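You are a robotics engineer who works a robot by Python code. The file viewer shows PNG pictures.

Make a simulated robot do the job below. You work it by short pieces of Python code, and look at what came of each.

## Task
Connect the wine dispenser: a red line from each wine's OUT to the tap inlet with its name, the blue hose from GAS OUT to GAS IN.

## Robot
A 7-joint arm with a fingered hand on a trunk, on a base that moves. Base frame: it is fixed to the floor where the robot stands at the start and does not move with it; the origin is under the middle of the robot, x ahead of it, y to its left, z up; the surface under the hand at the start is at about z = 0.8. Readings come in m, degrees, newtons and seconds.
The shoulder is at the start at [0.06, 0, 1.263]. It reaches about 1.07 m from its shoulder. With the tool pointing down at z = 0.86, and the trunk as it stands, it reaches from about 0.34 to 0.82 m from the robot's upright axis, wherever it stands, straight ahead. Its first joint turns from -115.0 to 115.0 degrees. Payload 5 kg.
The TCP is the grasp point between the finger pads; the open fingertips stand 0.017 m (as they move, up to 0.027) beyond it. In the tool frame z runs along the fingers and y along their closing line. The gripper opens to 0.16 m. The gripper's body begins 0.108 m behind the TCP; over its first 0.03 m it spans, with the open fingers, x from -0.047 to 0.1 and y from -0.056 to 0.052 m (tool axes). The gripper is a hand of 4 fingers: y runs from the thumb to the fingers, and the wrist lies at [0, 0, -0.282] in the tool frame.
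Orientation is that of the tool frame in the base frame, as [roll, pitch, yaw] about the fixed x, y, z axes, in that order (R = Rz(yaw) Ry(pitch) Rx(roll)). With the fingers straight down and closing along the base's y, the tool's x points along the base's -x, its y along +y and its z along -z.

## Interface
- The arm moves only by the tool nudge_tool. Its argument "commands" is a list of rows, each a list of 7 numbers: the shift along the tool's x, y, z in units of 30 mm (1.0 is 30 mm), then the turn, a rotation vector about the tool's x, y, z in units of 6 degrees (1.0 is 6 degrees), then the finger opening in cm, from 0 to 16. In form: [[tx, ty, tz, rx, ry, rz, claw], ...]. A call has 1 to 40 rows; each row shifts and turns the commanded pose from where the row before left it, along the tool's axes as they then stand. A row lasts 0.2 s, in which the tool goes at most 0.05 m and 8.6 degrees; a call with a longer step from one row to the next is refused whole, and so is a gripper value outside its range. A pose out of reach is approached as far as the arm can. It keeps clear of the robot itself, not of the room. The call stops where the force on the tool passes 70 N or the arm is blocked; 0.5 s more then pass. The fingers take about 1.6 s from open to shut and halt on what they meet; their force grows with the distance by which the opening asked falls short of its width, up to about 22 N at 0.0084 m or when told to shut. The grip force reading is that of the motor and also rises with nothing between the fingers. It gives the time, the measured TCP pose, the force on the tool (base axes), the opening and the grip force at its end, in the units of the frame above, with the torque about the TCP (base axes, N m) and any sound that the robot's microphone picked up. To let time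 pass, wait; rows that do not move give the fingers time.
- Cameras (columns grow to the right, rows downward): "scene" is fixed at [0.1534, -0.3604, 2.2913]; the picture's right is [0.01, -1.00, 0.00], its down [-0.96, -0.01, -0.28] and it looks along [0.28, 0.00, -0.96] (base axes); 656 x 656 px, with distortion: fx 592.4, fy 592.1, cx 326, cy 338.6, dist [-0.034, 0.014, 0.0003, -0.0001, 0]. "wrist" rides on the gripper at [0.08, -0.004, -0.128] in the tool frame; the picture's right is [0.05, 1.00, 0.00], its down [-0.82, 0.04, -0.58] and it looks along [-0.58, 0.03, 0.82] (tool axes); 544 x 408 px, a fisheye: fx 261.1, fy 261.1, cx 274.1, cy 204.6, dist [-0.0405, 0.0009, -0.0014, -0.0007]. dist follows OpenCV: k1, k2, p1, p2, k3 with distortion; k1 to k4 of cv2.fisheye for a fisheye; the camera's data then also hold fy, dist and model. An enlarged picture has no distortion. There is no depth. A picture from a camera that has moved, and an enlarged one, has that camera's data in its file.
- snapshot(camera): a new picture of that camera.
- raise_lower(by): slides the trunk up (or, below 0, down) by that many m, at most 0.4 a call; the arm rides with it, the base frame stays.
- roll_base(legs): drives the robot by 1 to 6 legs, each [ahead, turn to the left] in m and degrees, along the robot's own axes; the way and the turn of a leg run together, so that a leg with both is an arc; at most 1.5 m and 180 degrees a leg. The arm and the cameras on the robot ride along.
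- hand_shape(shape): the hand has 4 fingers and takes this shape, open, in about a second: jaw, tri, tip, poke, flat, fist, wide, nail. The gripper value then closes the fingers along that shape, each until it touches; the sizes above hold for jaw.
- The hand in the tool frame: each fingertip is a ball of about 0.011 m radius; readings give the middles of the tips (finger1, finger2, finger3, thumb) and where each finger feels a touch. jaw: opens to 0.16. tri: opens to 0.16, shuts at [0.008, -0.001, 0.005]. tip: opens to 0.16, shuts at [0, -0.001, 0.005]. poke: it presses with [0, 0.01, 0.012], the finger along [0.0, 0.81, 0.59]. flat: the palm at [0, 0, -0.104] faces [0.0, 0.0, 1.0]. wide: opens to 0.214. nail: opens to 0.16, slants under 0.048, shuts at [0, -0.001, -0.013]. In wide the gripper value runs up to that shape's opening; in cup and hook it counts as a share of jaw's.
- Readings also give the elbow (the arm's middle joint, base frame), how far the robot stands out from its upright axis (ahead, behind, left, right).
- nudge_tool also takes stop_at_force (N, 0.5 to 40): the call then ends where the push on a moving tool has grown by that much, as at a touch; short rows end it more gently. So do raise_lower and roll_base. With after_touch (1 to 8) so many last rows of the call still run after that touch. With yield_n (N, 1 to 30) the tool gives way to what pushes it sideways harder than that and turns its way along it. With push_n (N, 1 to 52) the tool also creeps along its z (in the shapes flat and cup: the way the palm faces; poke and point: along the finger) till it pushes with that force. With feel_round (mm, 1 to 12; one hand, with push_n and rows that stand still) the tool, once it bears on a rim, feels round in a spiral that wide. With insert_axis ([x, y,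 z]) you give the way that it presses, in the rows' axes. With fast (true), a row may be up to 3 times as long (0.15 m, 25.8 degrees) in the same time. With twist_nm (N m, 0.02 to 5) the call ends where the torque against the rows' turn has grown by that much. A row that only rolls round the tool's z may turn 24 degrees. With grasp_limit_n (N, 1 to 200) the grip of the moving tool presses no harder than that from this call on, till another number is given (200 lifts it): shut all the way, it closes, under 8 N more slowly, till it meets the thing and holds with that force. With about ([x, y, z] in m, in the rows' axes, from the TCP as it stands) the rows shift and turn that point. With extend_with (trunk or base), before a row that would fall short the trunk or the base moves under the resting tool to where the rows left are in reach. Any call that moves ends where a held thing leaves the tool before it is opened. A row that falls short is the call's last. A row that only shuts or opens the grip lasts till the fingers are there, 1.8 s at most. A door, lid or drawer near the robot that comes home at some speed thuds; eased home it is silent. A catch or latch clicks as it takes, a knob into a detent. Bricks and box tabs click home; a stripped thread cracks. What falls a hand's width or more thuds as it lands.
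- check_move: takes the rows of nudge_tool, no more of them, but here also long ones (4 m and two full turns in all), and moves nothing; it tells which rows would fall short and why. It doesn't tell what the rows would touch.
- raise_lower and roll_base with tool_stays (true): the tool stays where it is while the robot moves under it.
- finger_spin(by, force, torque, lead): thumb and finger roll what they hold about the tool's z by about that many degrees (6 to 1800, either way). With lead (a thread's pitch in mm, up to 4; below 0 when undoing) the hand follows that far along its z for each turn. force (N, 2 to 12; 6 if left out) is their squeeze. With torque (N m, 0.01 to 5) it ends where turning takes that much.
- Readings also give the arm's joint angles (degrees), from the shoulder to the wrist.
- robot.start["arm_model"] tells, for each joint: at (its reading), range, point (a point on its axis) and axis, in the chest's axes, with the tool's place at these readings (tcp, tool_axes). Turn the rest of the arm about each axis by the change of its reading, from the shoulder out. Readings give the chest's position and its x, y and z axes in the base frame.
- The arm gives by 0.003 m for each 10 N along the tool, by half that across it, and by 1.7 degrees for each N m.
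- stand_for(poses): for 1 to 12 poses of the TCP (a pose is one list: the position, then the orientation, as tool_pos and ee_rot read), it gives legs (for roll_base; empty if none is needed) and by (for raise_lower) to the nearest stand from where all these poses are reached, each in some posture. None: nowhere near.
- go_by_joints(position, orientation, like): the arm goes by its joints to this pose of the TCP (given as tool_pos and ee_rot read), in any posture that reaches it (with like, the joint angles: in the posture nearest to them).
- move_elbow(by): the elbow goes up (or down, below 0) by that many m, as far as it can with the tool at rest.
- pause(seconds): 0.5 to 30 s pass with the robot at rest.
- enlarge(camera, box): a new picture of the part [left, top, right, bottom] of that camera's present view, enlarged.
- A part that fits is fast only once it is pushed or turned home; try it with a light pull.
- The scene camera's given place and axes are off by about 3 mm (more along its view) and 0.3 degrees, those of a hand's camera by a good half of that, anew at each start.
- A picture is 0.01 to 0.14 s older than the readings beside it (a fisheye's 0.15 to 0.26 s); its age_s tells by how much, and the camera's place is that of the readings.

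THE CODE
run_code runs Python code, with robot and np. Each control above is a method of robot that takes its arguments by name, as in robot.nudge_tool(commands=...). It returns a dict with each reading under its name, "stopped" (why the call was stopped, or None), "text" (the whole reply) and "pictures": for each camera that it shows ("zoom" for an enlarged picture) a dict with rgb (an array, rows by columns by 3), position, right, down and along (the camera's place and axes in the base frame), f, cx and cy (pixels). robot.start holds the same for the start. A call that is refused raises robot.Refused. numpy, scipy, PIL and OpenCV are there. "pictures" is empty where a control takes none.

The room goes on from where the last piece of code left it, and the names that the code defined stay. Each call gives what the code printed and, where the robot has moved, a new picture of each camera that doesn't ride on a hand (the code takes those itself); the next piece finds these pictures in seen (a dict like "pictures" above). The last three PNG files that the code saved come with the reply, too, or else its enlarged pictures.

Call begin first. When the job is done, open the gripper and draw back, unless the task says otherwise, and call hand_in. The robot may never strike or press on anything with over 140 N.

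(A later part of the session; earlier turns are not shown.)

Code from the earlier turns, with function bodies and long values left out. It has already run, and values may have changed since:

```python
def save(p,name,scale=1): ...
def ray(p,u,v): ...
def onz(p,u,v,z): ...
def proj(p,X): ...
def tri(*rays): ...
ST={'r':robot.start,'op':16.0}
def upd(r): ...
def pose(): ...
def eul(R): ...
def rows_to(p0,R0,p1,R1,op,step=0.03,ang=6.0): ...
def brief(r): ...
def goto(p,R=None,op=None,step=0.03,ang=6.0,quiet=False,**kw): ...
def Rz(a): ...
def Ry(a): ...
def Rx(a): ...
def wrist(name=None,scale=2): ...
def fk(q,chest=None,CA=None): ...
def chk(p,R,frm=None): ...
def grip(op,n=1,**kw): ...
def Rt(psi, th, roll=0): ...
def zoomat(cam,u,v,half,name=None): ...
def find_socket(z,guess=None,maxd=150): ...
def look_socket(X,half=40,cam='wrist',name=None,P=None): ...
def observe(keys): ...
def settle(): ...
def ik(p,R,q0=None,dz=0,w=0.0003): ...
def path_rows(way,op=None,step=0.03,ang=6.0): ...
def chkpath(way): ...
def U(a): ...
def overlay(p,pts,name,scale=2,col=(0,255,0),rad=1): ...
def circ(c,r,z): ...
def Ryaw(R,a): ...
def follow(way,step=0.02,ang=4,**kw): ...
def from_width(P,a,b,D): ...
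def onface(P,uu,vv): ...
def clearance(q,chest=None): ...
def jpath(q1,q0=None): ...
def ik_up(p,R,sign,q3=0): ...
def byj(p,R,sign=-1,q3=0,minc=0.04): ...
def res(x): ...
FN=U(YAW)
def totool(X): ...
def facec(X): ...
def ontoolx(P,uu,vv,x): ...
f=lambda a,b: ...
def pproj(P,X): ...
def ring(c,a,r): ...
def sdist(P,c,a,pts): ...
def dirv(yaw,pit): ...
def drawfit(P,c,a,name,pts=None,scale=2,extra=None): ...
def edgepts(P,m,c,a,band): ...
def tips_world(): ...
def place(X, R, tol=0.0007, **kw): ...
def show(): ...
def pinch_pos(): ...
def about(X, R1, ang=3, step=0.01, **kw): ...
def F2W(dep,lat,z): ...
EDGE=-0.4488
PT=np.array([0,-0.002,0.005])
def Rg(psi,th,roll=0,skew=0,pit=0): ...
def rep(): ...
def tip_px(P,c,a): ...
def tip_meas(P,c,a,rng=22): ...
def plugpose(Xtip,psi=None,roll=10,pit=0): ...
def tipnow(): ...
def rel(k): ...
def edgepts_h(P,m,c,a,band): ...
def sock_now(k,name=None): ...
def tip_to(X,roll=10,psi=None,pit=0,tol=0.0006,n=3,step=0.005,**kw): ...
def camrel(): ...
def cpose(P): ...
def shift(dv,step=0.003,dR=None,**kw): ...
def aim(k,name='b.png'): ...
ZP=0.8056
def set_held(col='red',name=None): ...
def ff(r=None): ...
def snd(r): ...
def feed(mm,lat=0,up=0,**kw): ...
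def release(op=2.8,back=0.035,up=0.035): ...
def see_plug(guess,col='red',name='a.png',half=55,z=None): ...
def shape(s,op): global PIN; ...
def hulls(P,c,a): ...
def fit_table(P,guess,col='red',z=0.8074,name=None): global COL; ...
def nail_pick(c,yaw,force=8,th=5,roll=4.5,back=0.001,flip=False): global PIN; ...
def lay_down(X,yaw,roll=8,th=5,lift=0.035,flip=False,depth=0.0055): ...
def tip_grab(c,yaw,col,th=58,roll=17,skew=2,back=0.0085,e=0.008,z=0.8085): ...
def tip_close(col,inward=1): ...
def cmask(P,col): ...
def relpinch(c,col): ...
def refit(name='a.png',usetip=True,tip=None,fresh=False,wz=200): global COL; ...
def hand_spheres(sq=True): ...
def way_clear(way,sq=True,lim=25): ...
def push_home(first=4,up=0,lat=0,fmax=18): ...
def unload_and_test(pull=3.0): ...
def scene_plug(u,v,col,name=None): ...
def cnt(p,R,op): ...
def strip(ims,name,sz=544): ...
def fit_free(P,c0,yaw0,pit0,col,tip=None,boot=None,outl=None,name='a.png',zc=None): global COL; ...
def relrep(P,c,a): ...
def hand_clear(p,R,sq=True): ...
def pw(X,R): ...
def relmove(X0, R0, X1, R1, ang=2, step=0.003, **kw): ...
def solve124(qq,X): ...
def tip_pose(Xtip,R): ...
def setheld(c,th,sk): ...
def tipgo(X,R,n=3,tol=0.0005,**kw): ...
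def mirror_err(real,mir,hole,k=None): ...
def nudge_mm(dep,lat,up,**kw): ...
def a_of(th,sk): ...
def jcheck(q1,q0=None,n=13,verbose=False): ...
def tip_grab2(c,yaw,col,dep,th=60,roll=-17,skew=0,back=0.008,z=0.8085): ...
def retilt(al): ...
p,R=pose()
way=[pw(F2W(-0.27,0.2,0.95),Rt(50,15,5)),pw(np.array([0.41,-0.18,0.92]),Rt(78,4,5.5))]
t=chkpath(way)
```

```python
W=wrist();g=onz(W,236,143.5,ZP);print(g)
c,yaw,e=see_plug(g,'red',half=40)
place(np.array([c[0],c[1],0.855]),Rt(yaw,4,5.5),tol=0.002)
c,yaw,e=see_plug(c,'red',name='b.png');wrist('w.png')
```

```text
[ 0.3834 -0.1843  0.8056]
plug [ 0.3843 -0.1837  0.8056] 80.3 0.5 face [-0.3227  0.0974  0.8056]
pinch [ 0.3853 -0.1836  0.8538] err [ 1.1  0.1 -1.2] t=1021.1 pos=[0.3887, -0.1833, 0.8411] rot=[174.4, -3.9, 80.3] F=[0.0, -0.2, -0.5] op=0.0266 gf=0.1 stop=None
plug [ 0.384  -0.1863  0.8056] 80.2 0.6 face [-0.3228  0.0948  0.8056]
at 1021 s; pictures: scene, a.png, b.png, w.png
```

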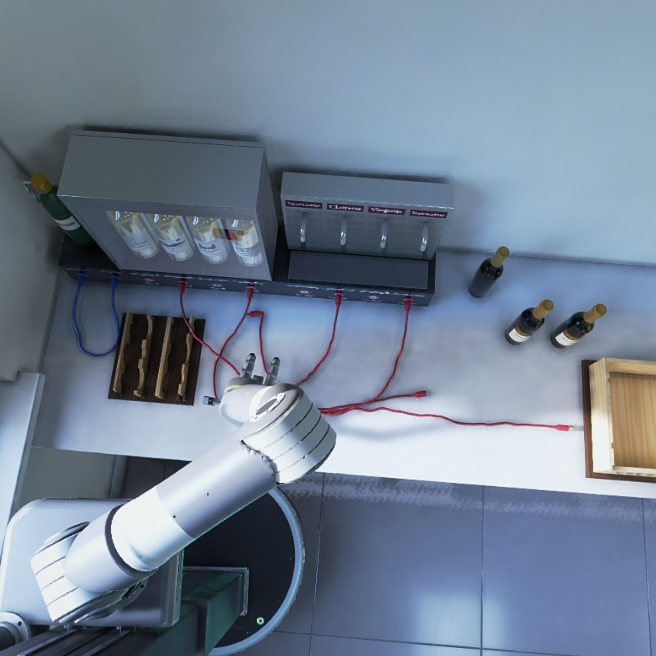

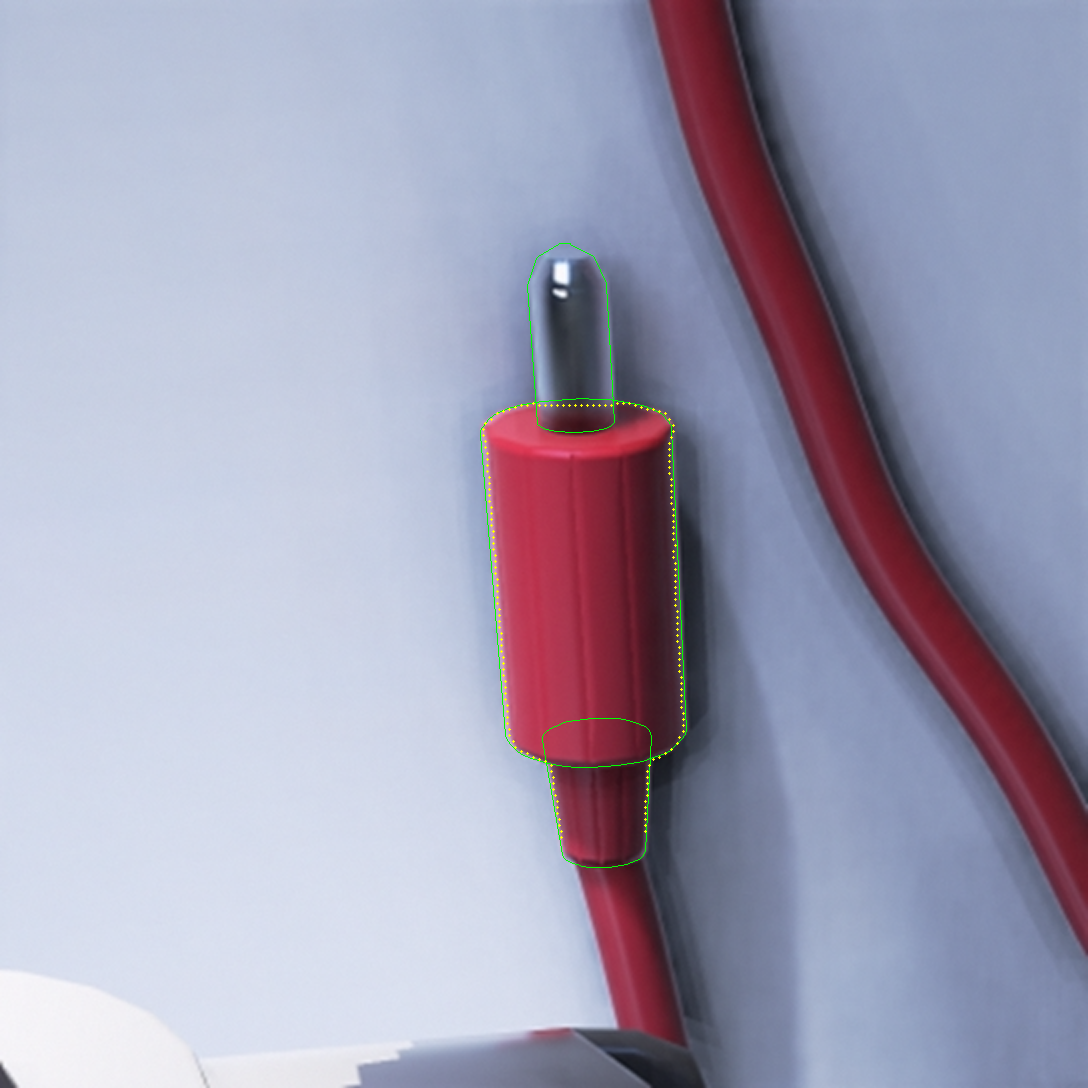

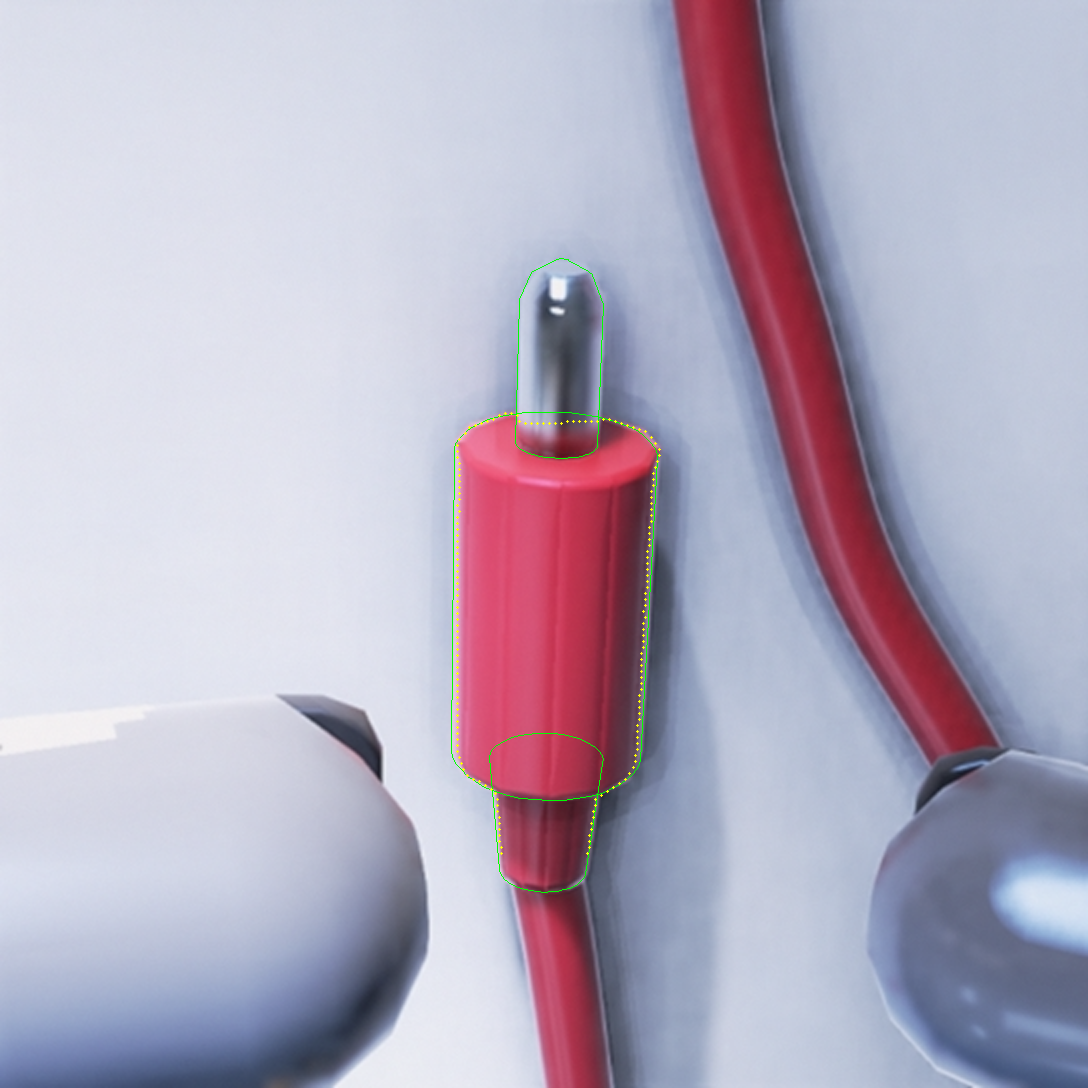

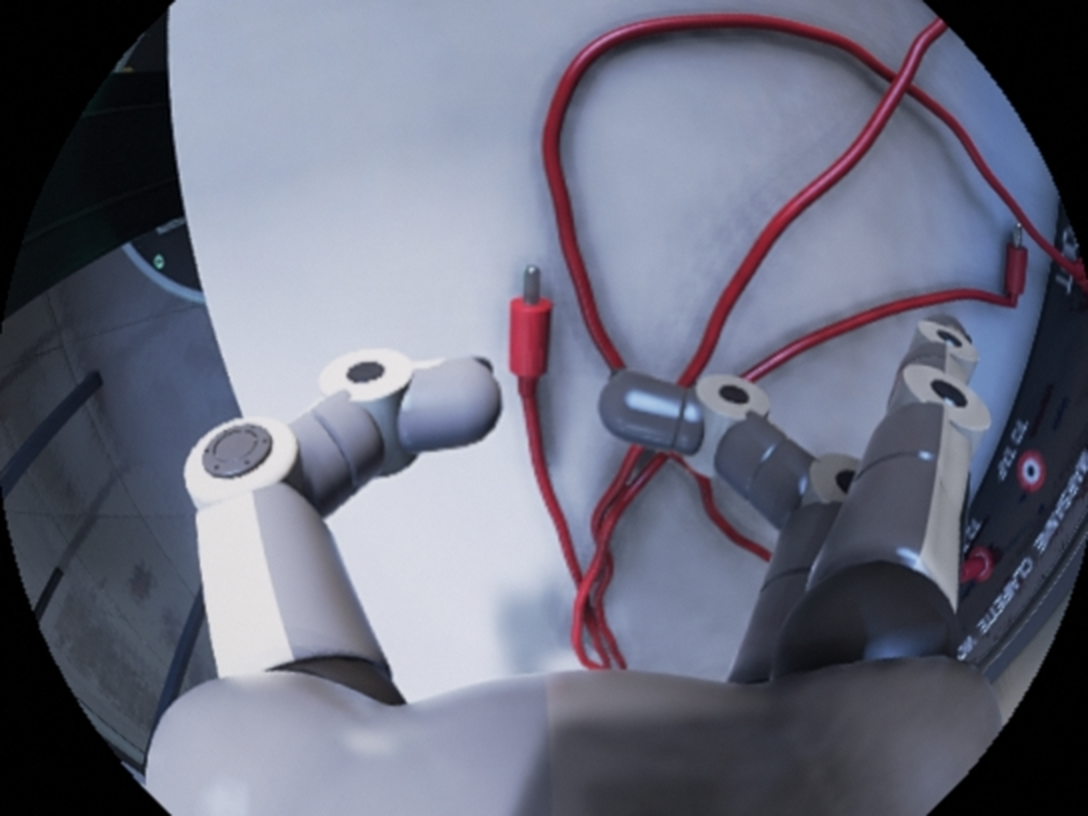

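```python
grip(2.2)
ok=nail_pick(c+U(yaw+90)*0.001,yaw,force=15,th=3,roll=6,back=0.002);print(ok);wrist('w.png')
```

```text
t=1022.0 pos=[0.389, -0.1829, 0.8413] rot=[174.4, -3.9, 80.3] F=[0.2, 1.0, 0.5] op=0.0223 gf=0.0 stop=None [[0.0303, 0.125, -0.0145], [0.0005, 0.0207, -0.0107], [-0.0304, 0.1248, -0.0144], [0.0001, -0.0244, -0.0137]]
pinch [ 0.3827 -0.1885  0.8177] err [ 0.1 -0.4  0.7] t=1023.9 pos=[0.3862, -0.1884, 0.805] rot=[173.8, -3.0, 80.5] F=[-0.1, -0.3, 0.4] op=0.0219 gf=0.2 stop=None
  tips [[0.4903, -0.1757, 0.8134], [0.3975, -0.1918, 0.816], [0.4824, -0.2353, 0.8115], [0.3661, -0.1861, 0.8144]] 
  touch [None, [-0.001, 0.0069, -0.01], None, [0.0011, -0.0064, -0.0107]] F [1.63, -0.26, 2.51] T [0.0, -0.06, 0.0] op 0.0111 gf 4.5
  tips [[0.4879, -0.174, 0.8252], [0.3997, -0.1899, 0.8307], [0.4771, -0.2332, 0.8238], [0.369, -0.1851, 0.8291]] 
  touch [None, [-0.0006, 0.0059, -0.0093], None, [0.002, -0.0068, -0.0092]] F [0.0, -0.1, -0.22] T [-0.01, 0.01, -0.02] op 0.0075 gf 15.1
True
at 1030 s; pictures: scene, w.png
```

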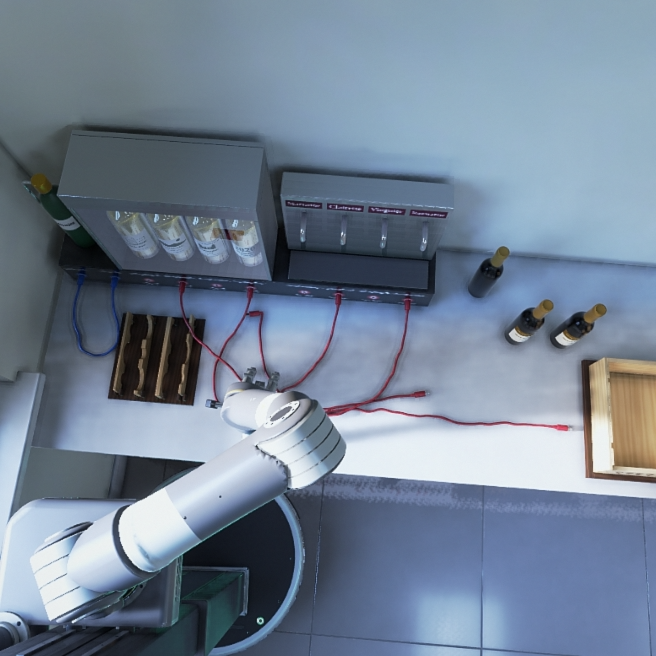

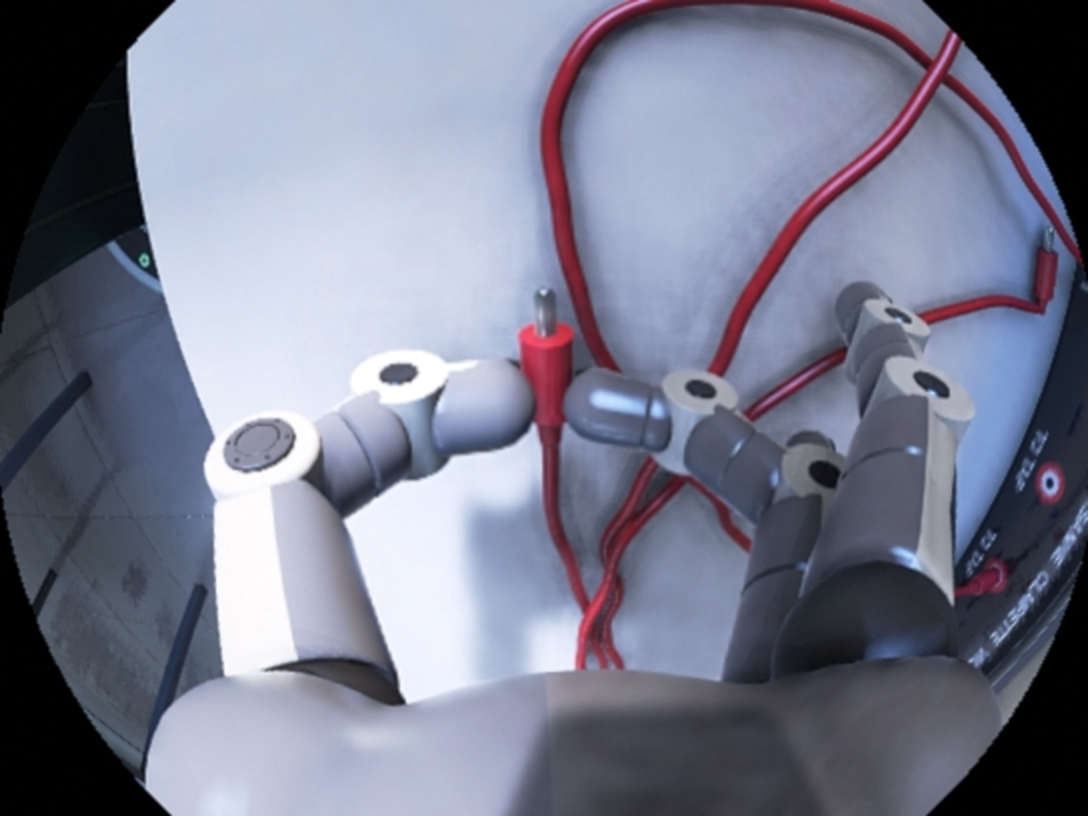

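```python
way=[pw(F2W(-0.40,0.11,0.84),Rt(100,4,8)),pw(F2W(-0.43,0.15,0.838),Rt(102,4,10)),pw(F2W(EDGE+0.011,0.195,0.83),Rt(102,4,10))]
print(way_clear(way));t=chkpath(way);print(t)
if 'every row' in t:
    follow(way,step=0.012,ang=4);show()
    if ST['r']['opening']>0.005:
        lay_down(F2W(EDGE+0.011,0.20,0.8074),102,roll=10,th=4)
        c,yaw,e=see_plug(F2W(EDGE+0.011,0.20,ZP),'red');wrist('w.png')
```

```text
{'counter': (-2, 17)}
4 rows: every row is in reach
t=1033.3 pos=[0.2787, -0.0782, 0.8159] rot=[170.2, -3.5, 102.5] F=[-0.3, -0.2, 0.3] op=0.0073 gf=15.5 stop=None [76.0, 80.6, 28.0, 142.2, 39.4, -49.3, -89.5]
  tips [[0.3644, -0.0296, 0.8296], [0.2904, -0.0764, 0.83], [0.3773, -0.0882, 0.8259], [0.2603, -0.0832, 0.8264]] 
  touch [None, [-0.0014, 0.0063, -0.0092], None, [0.0026, -0.0069, -0.009]] F [-0.3, -0.2, 0.3] T [0.01, -0.01, 0.03] op 0.0073 gf 15.5
t=1034.0 pos=[0.2808, -0.0724, 0.8122] rot=[169.7, -4.1, 102.8] F=[-0.2, -0.6, -0.1] op=0.0073 gf=14.6 stop=None [76.1, 81.5, 27.7, 141.9, 38.2, -48.9, -89.5]
pinch [ 0.2752 -0.0746  0.8165] err [-0.1 -0.3 -0.3] t=1035.4 pos=[0.2791, -0.0729, 0.8041] rot=[170.3, -3.8, 102.6] F=[0.1, 0.4, 0.1] op=0.0073 gf=14.4 stop=None
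  tips [[0.365, -0.0237, 0.814], [0.2912, -0.0708, 0.8144], [0.3782, -0.0822, 0.81], [0.2611, -0.0778, 0.8108]] 
  touch [None, [-0.0013, 0.0068, -0.009], None, [0.0022, -0.0065, -0.0088]] F [0.0, 0.3, 1.5] T [0.02, -0.03, 0.0] op 0.0073 gf 14.6
plug [ 0.2781 -0.0691  0.8056] 105.0 0.7 face [-0.4363  0.2048  0.8056]
at 1040 s; pictures: scene, a.png, w.png
```

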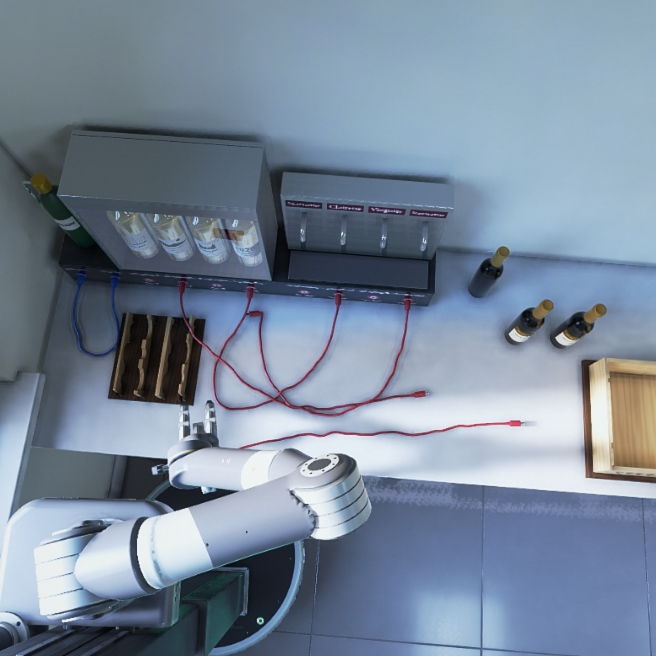

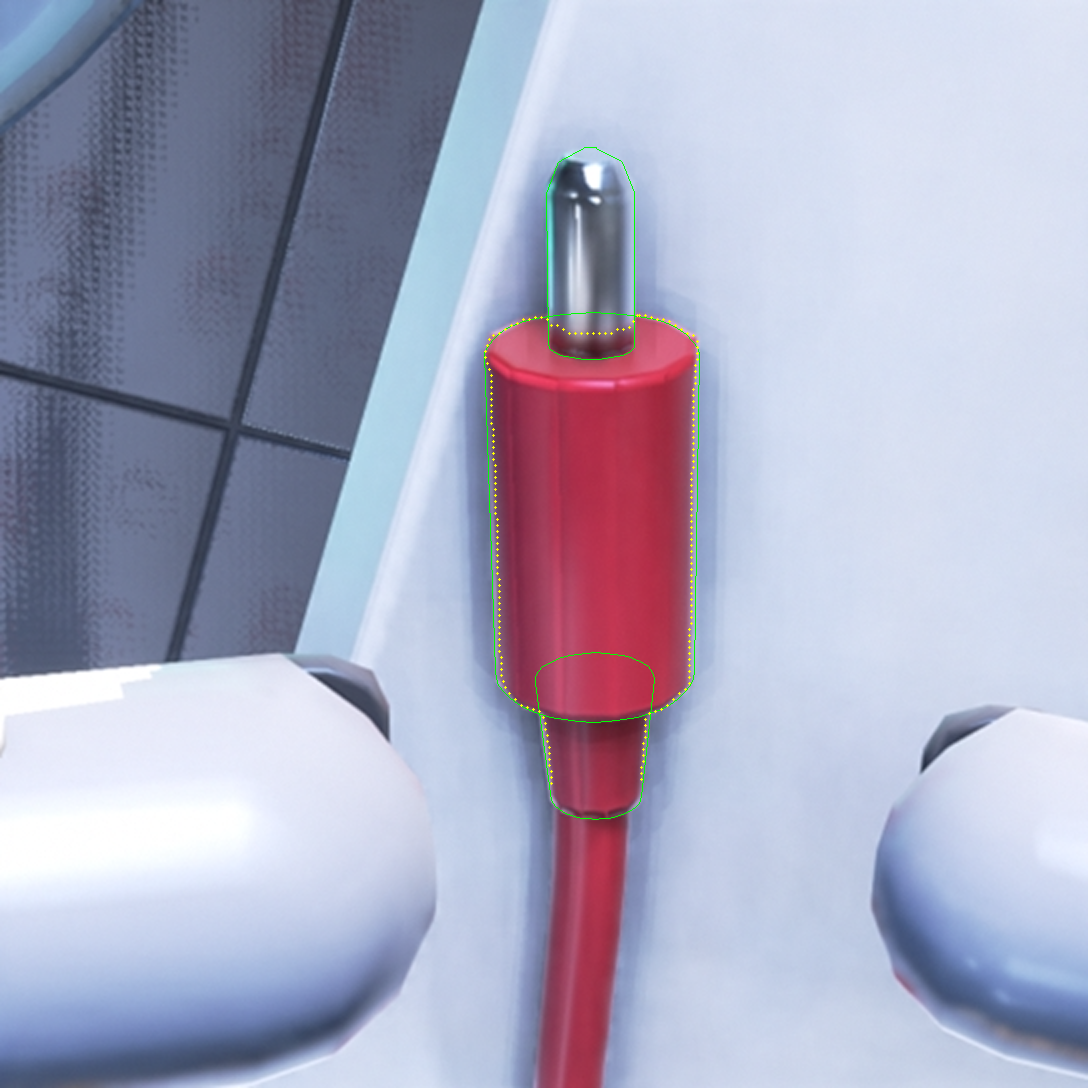

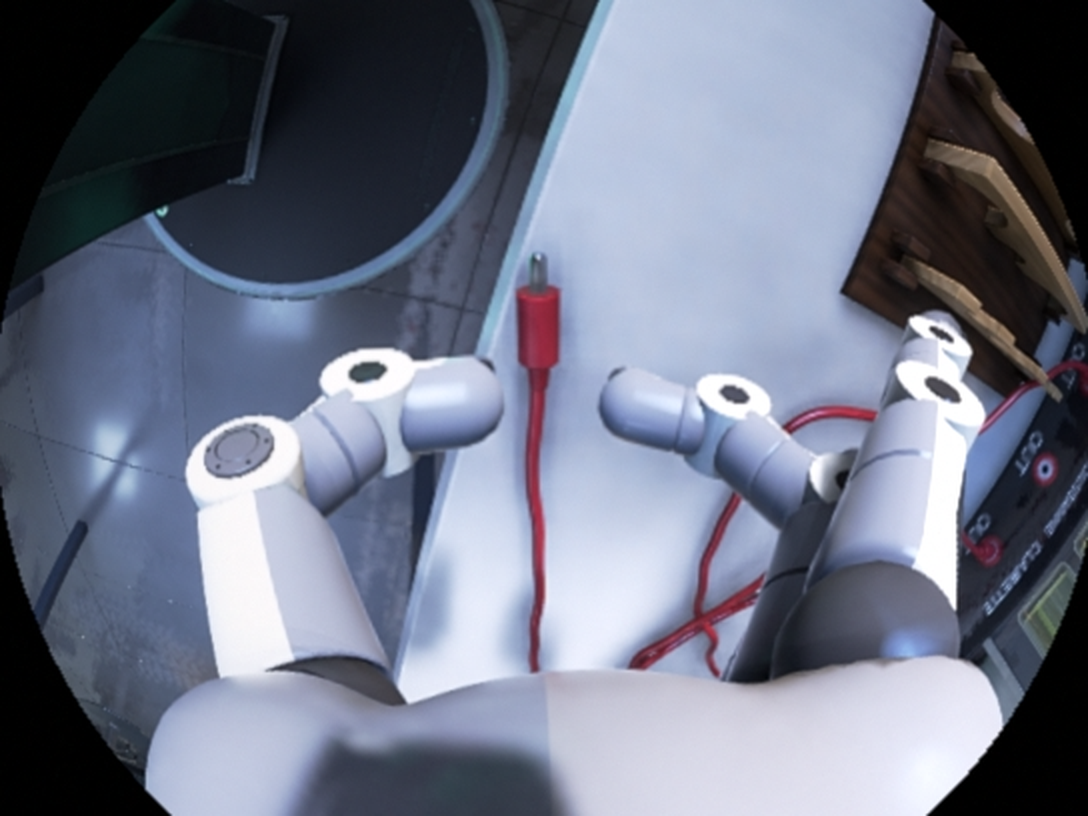

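```python
p,R=pose();goto(p+[0,0,0.05],R,quiet=True);shape('tip',3.8)
Rh=Rg(yaw,55,17,4)
way=[pw(F2W(-0.435,0.19,0.91),Rh)]
print(way_clear(way,False));t=chkpath(way);print(t)
if 'every row' in t:
    follow(way,step=0.02,ang=4);print(ST['r']['elbow'])
```

```text
{}
5 rows: every row is in reach
t=1047.7 pos=[0.2798, -0.0898, 0.9138] rot=[150.9, -52.5, 124.7] F=[0.6, 0.1, 0.4] op=0.0377 gf=0.0 stop=None [64.3, 68.6, 7.6, 114.9, 9.6, 60.3, -120.9]
[0.2278, -0.3345, 1.4529]
at 1048 s; pictures: scene
```

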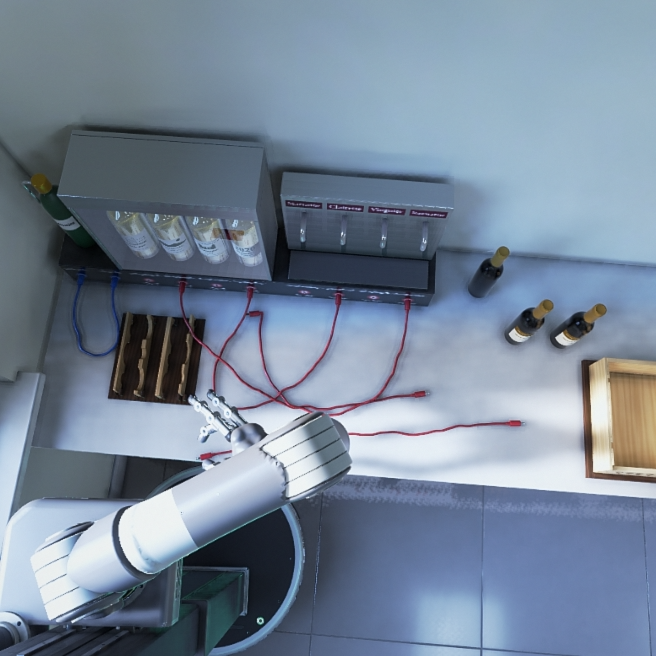

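```python
ph=F2W(-0.40,0.13,1.07)
print(chk(ph,Rh).split('\nfingertips')[0])
goto(ph,Rh,step=0.03)
byj(ph,Rh,sign=-1,minc=0.05)
way=[pw(F2W(-0.435,0.19,0.90),Rh),pw(F2W(-0.441,0.196,0.85),Rh)]
print(way_clear(way,False));t=chkpath(way);print(t)
if 'every row' in t:
    follow(way,step=0.02,ang=4);print(ST['r']['elbow'])
    c,yaw,e=see_plug(c,'red');wrist('w.png')
```

```text
every row is in reach
t=1049.3 pos=[0.3076, -0.1448, 1.069] rot=[151.6, -52.5, 123.9] F=[-0.1, 0.4, 0.2] op=0.0377 gf=0.1 stop=None
[  57.   47.   -0.  117. -126.  -85.  104.] 0.0 {'wall': 0.275, 'disp': 0.126, 'bottle': 0.363, 'counter': 0.12}
t=1057.2 pos=[0.3092, -0.1464, 1.0698] rot=[151.1, -52.7, 124.5] F=[0.3, -1.1, 1.0] op=0.0377 gf=0.0 stop=None [55.3, 46.8, -2.2, 116.8, -124.6, -86.4, 103.0]
{}
4 rows: every row is in reach
t=1060.0 pos=[0.2739, -0.0834, 0.8547] rot=[151.0, -52.7, 124.6] F=[-0.6, -0.6, -0.2] op=0.0377 gf=0.0 stop=None [53.7, 77.1, -2.5, 108.7, -123.1, -64.4, 80.8]
[0.2882, -0.3114, 1.3968]
plug [ 0.2767 -0.0683  0.8056] 104.8 0.6 face [-0.4376  0.2055  0.8056]
at 1060 s; pictures: scene, a.png, w.png
```

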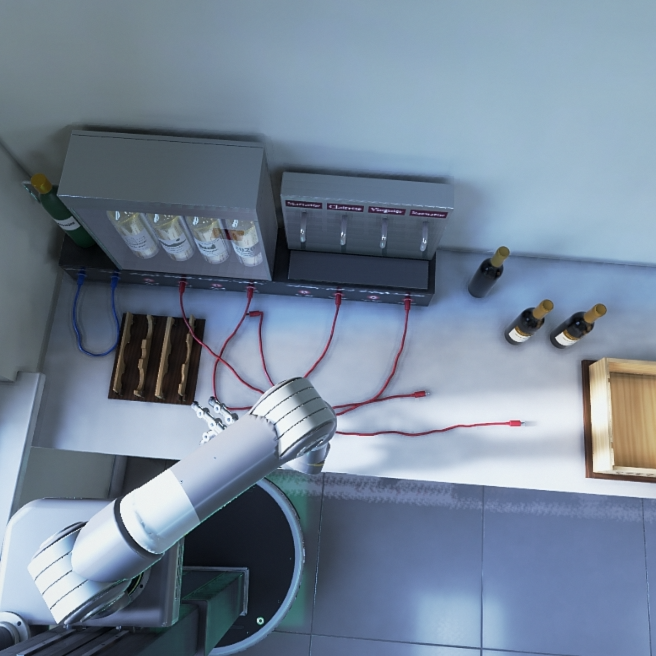

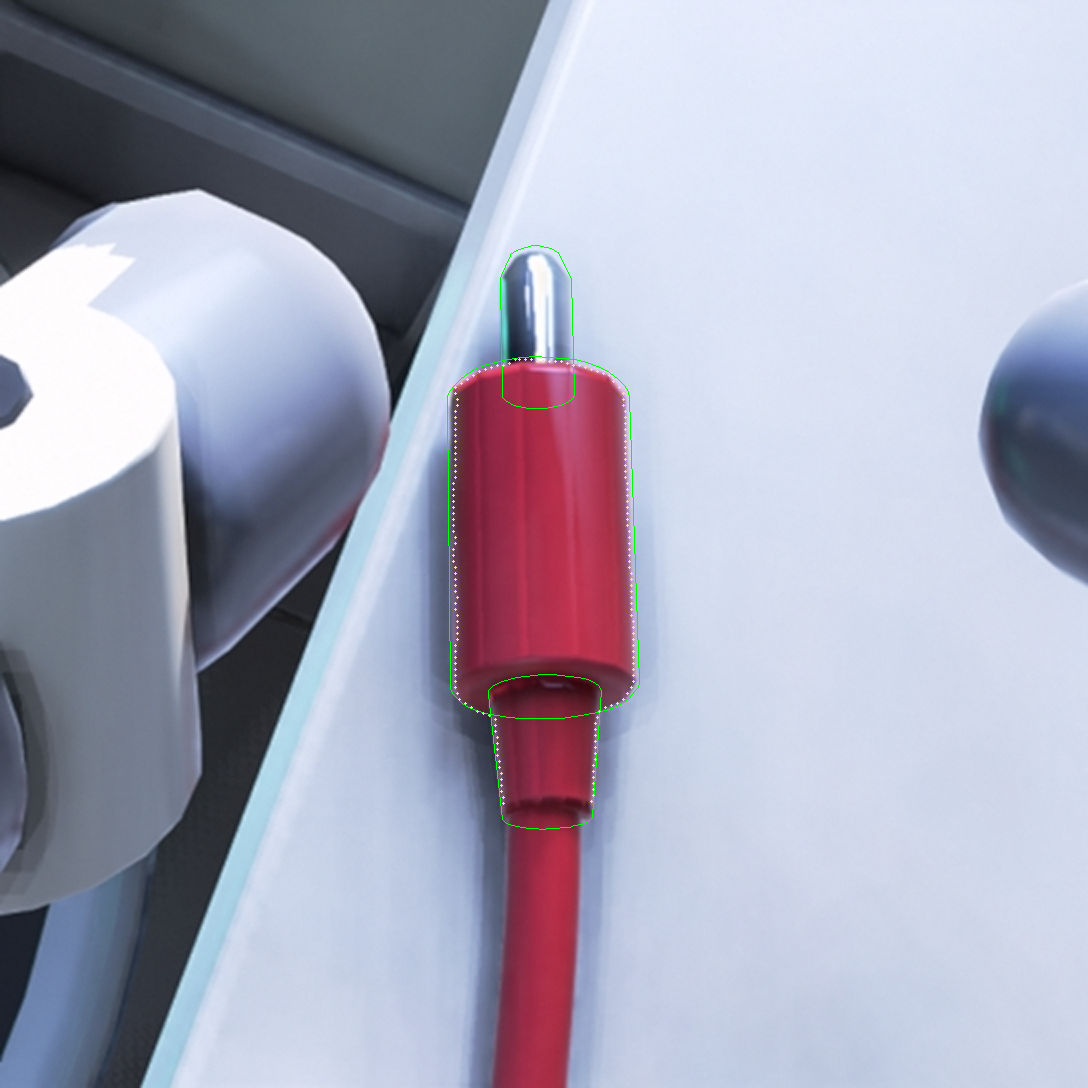

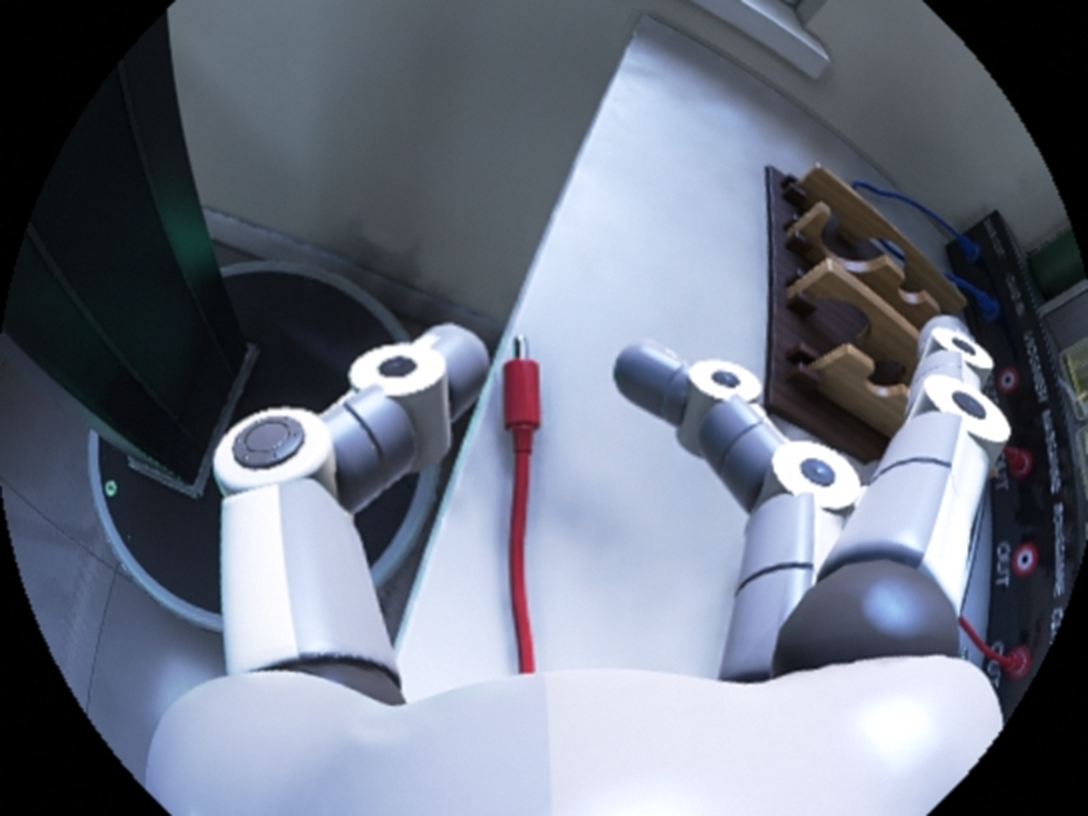

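```python
tip_grab2(c,yaw,'red',-0.4440,th=56,roll=17,skew=4,back=0.0080)
grip(2.3);o=relpinch(c,'red');show()
```

```text
pinch [ 0.27   -0.0782  0.8234] err [0.3 0.2 0.9] t=1061.7 pos=[0.2719, -0.0821, 0.8266] rot=[150.1, -53.5, 125.4] F=[0.7, -0.5, -0.3] op=0.0377 gf=0.1 stop=None
pinch [ 0.2685 -0.0784  0.8092] err [-1.1  0.   0.7] t=1064.3 pos=[0.2704, -0.0823, 0.8124] rot=[150.2, -53.3, 125.3] F=[-0.8, 0.4, 0.3] op=0.0377 gf=0.1 stop=None
  tips [[0.3775, -0.0587, 0.8817], [0.2974, -0.0724, 0.8182], [0.3982, -0.0878, 0.8337], [0.2414, -0.0844, 0.8013]] 
  touch None F [-0.22, 0.11, 0.08] T [0.04, 0.05, -0.02] op 0.0377 gf 0.0
t=1066.1 pos=[0.2705, -0.0825, 0.8124] rot=[150.2, -53.3, 125.3] F=[-0.3, -0.2, 0.3] op=0.0206 gf=0.0 stop=None [[0.0305, 0.1232, -0.0127], [0.0003, 0.0208, 0.0072], [-0.0302, 0.1236, -0.0141], [0.0, -0.0241, 0.0051]]
plug rel pinch (along, lateral, up) mm [ 8.8 -4.  -4.3] yaw 105.4
  tips [[0.3755, -0.0568, 0.88], [0.2899, -0.0725, 0.8151], [0.3969, -0.0875, 0.8322], [0.2479, -0.0824, 0.8026]] 
  touch None F [-0.01, 0.1, 0.02] T [0.02, 0.01, -0.01] op 0.0206 gf 0.0
at 1066 s; pictures: scene, a.png
```

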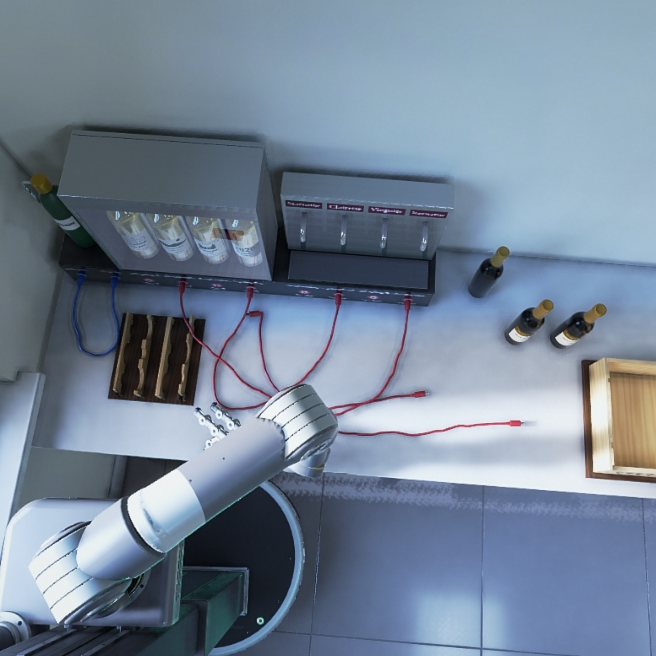

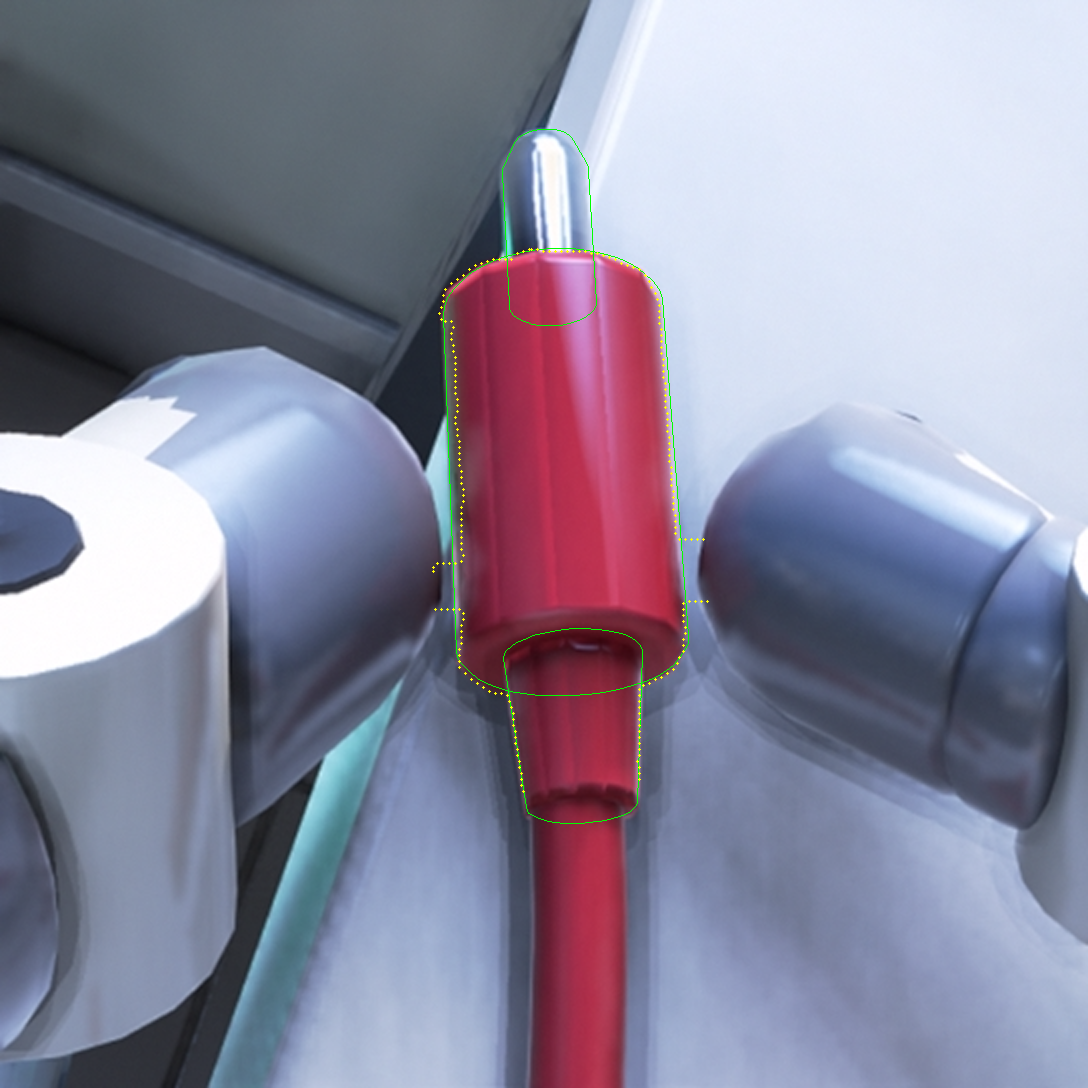

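```python
p,R=pose();X0=p+R@PT
relmove(X0,R,X0+np.array([0,0,-0.0014]),R)
o=relpinch(c,'red')
if 6.5<o[0]<10.5 and o[2]>-3.6:
    tip_close('red')
```

```text
pinch [-0.445   0.1958  0.8074] None
  tips [[0.3777, -0.0576, 0.88], [0.2913, -0.0719, 0.8139], [0.3983, -0.0867, 0.8311], [0.248, -0.0813, 0.8008]] 
  touch None F [0.53, 0.07, 0.33] T [0.01, 0.02, -0.01] op 0.022 gf 0.0
plug rel pinch (along, lateral, up) mm [ 9.  -4.  -2.9] yaw 105.4
  tips [[0.3633, -0.0508, 0.8698], [0.2847, -0.0723, 0.8111], [0.3847, -0.0802, 0.8218], [0.2523, -0.0813, 0.8031]] 
  touch [None, [0.0008, 0.0058, 0.0059], None, [-0.0014, -0.0091, 0.0054]] F [-0.19, -0.04, 0.33] T [0.03, 0.0, 0.03] op 0.0098 gf 3.2
held c [ 1.9494  0.011  14.462 ] theta 55.7 skew 4.4 pinch depth mm 21.2 spare behind front mm 11.6
  tips [[0.3556, -0.0473, 0.8739], [0.2871, -0.0732, 0.8233], [0.3766, -0.0755, 0.8264], [0.2563, -0.0808, 0.8157]] 
  touch [None, [0.0001, 0.0073, 0.0059], None, [0.0005, -0.0082, 0.004]] F [0.01, -0.03, -0.22] T [-0.02, 0.01, -0.01] op 0.0084 gf 10.2
refit change [-0.1  0.2 -0.   1.5  0.   1.1]
held c [ 2.0431  0.204  14.2309] theta 54.2 skew 4.4 pinch depth mm 20.9 spare behind front mm 2.9
at 1072 s; pictures: scene, a.png, b.png, c.png
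```

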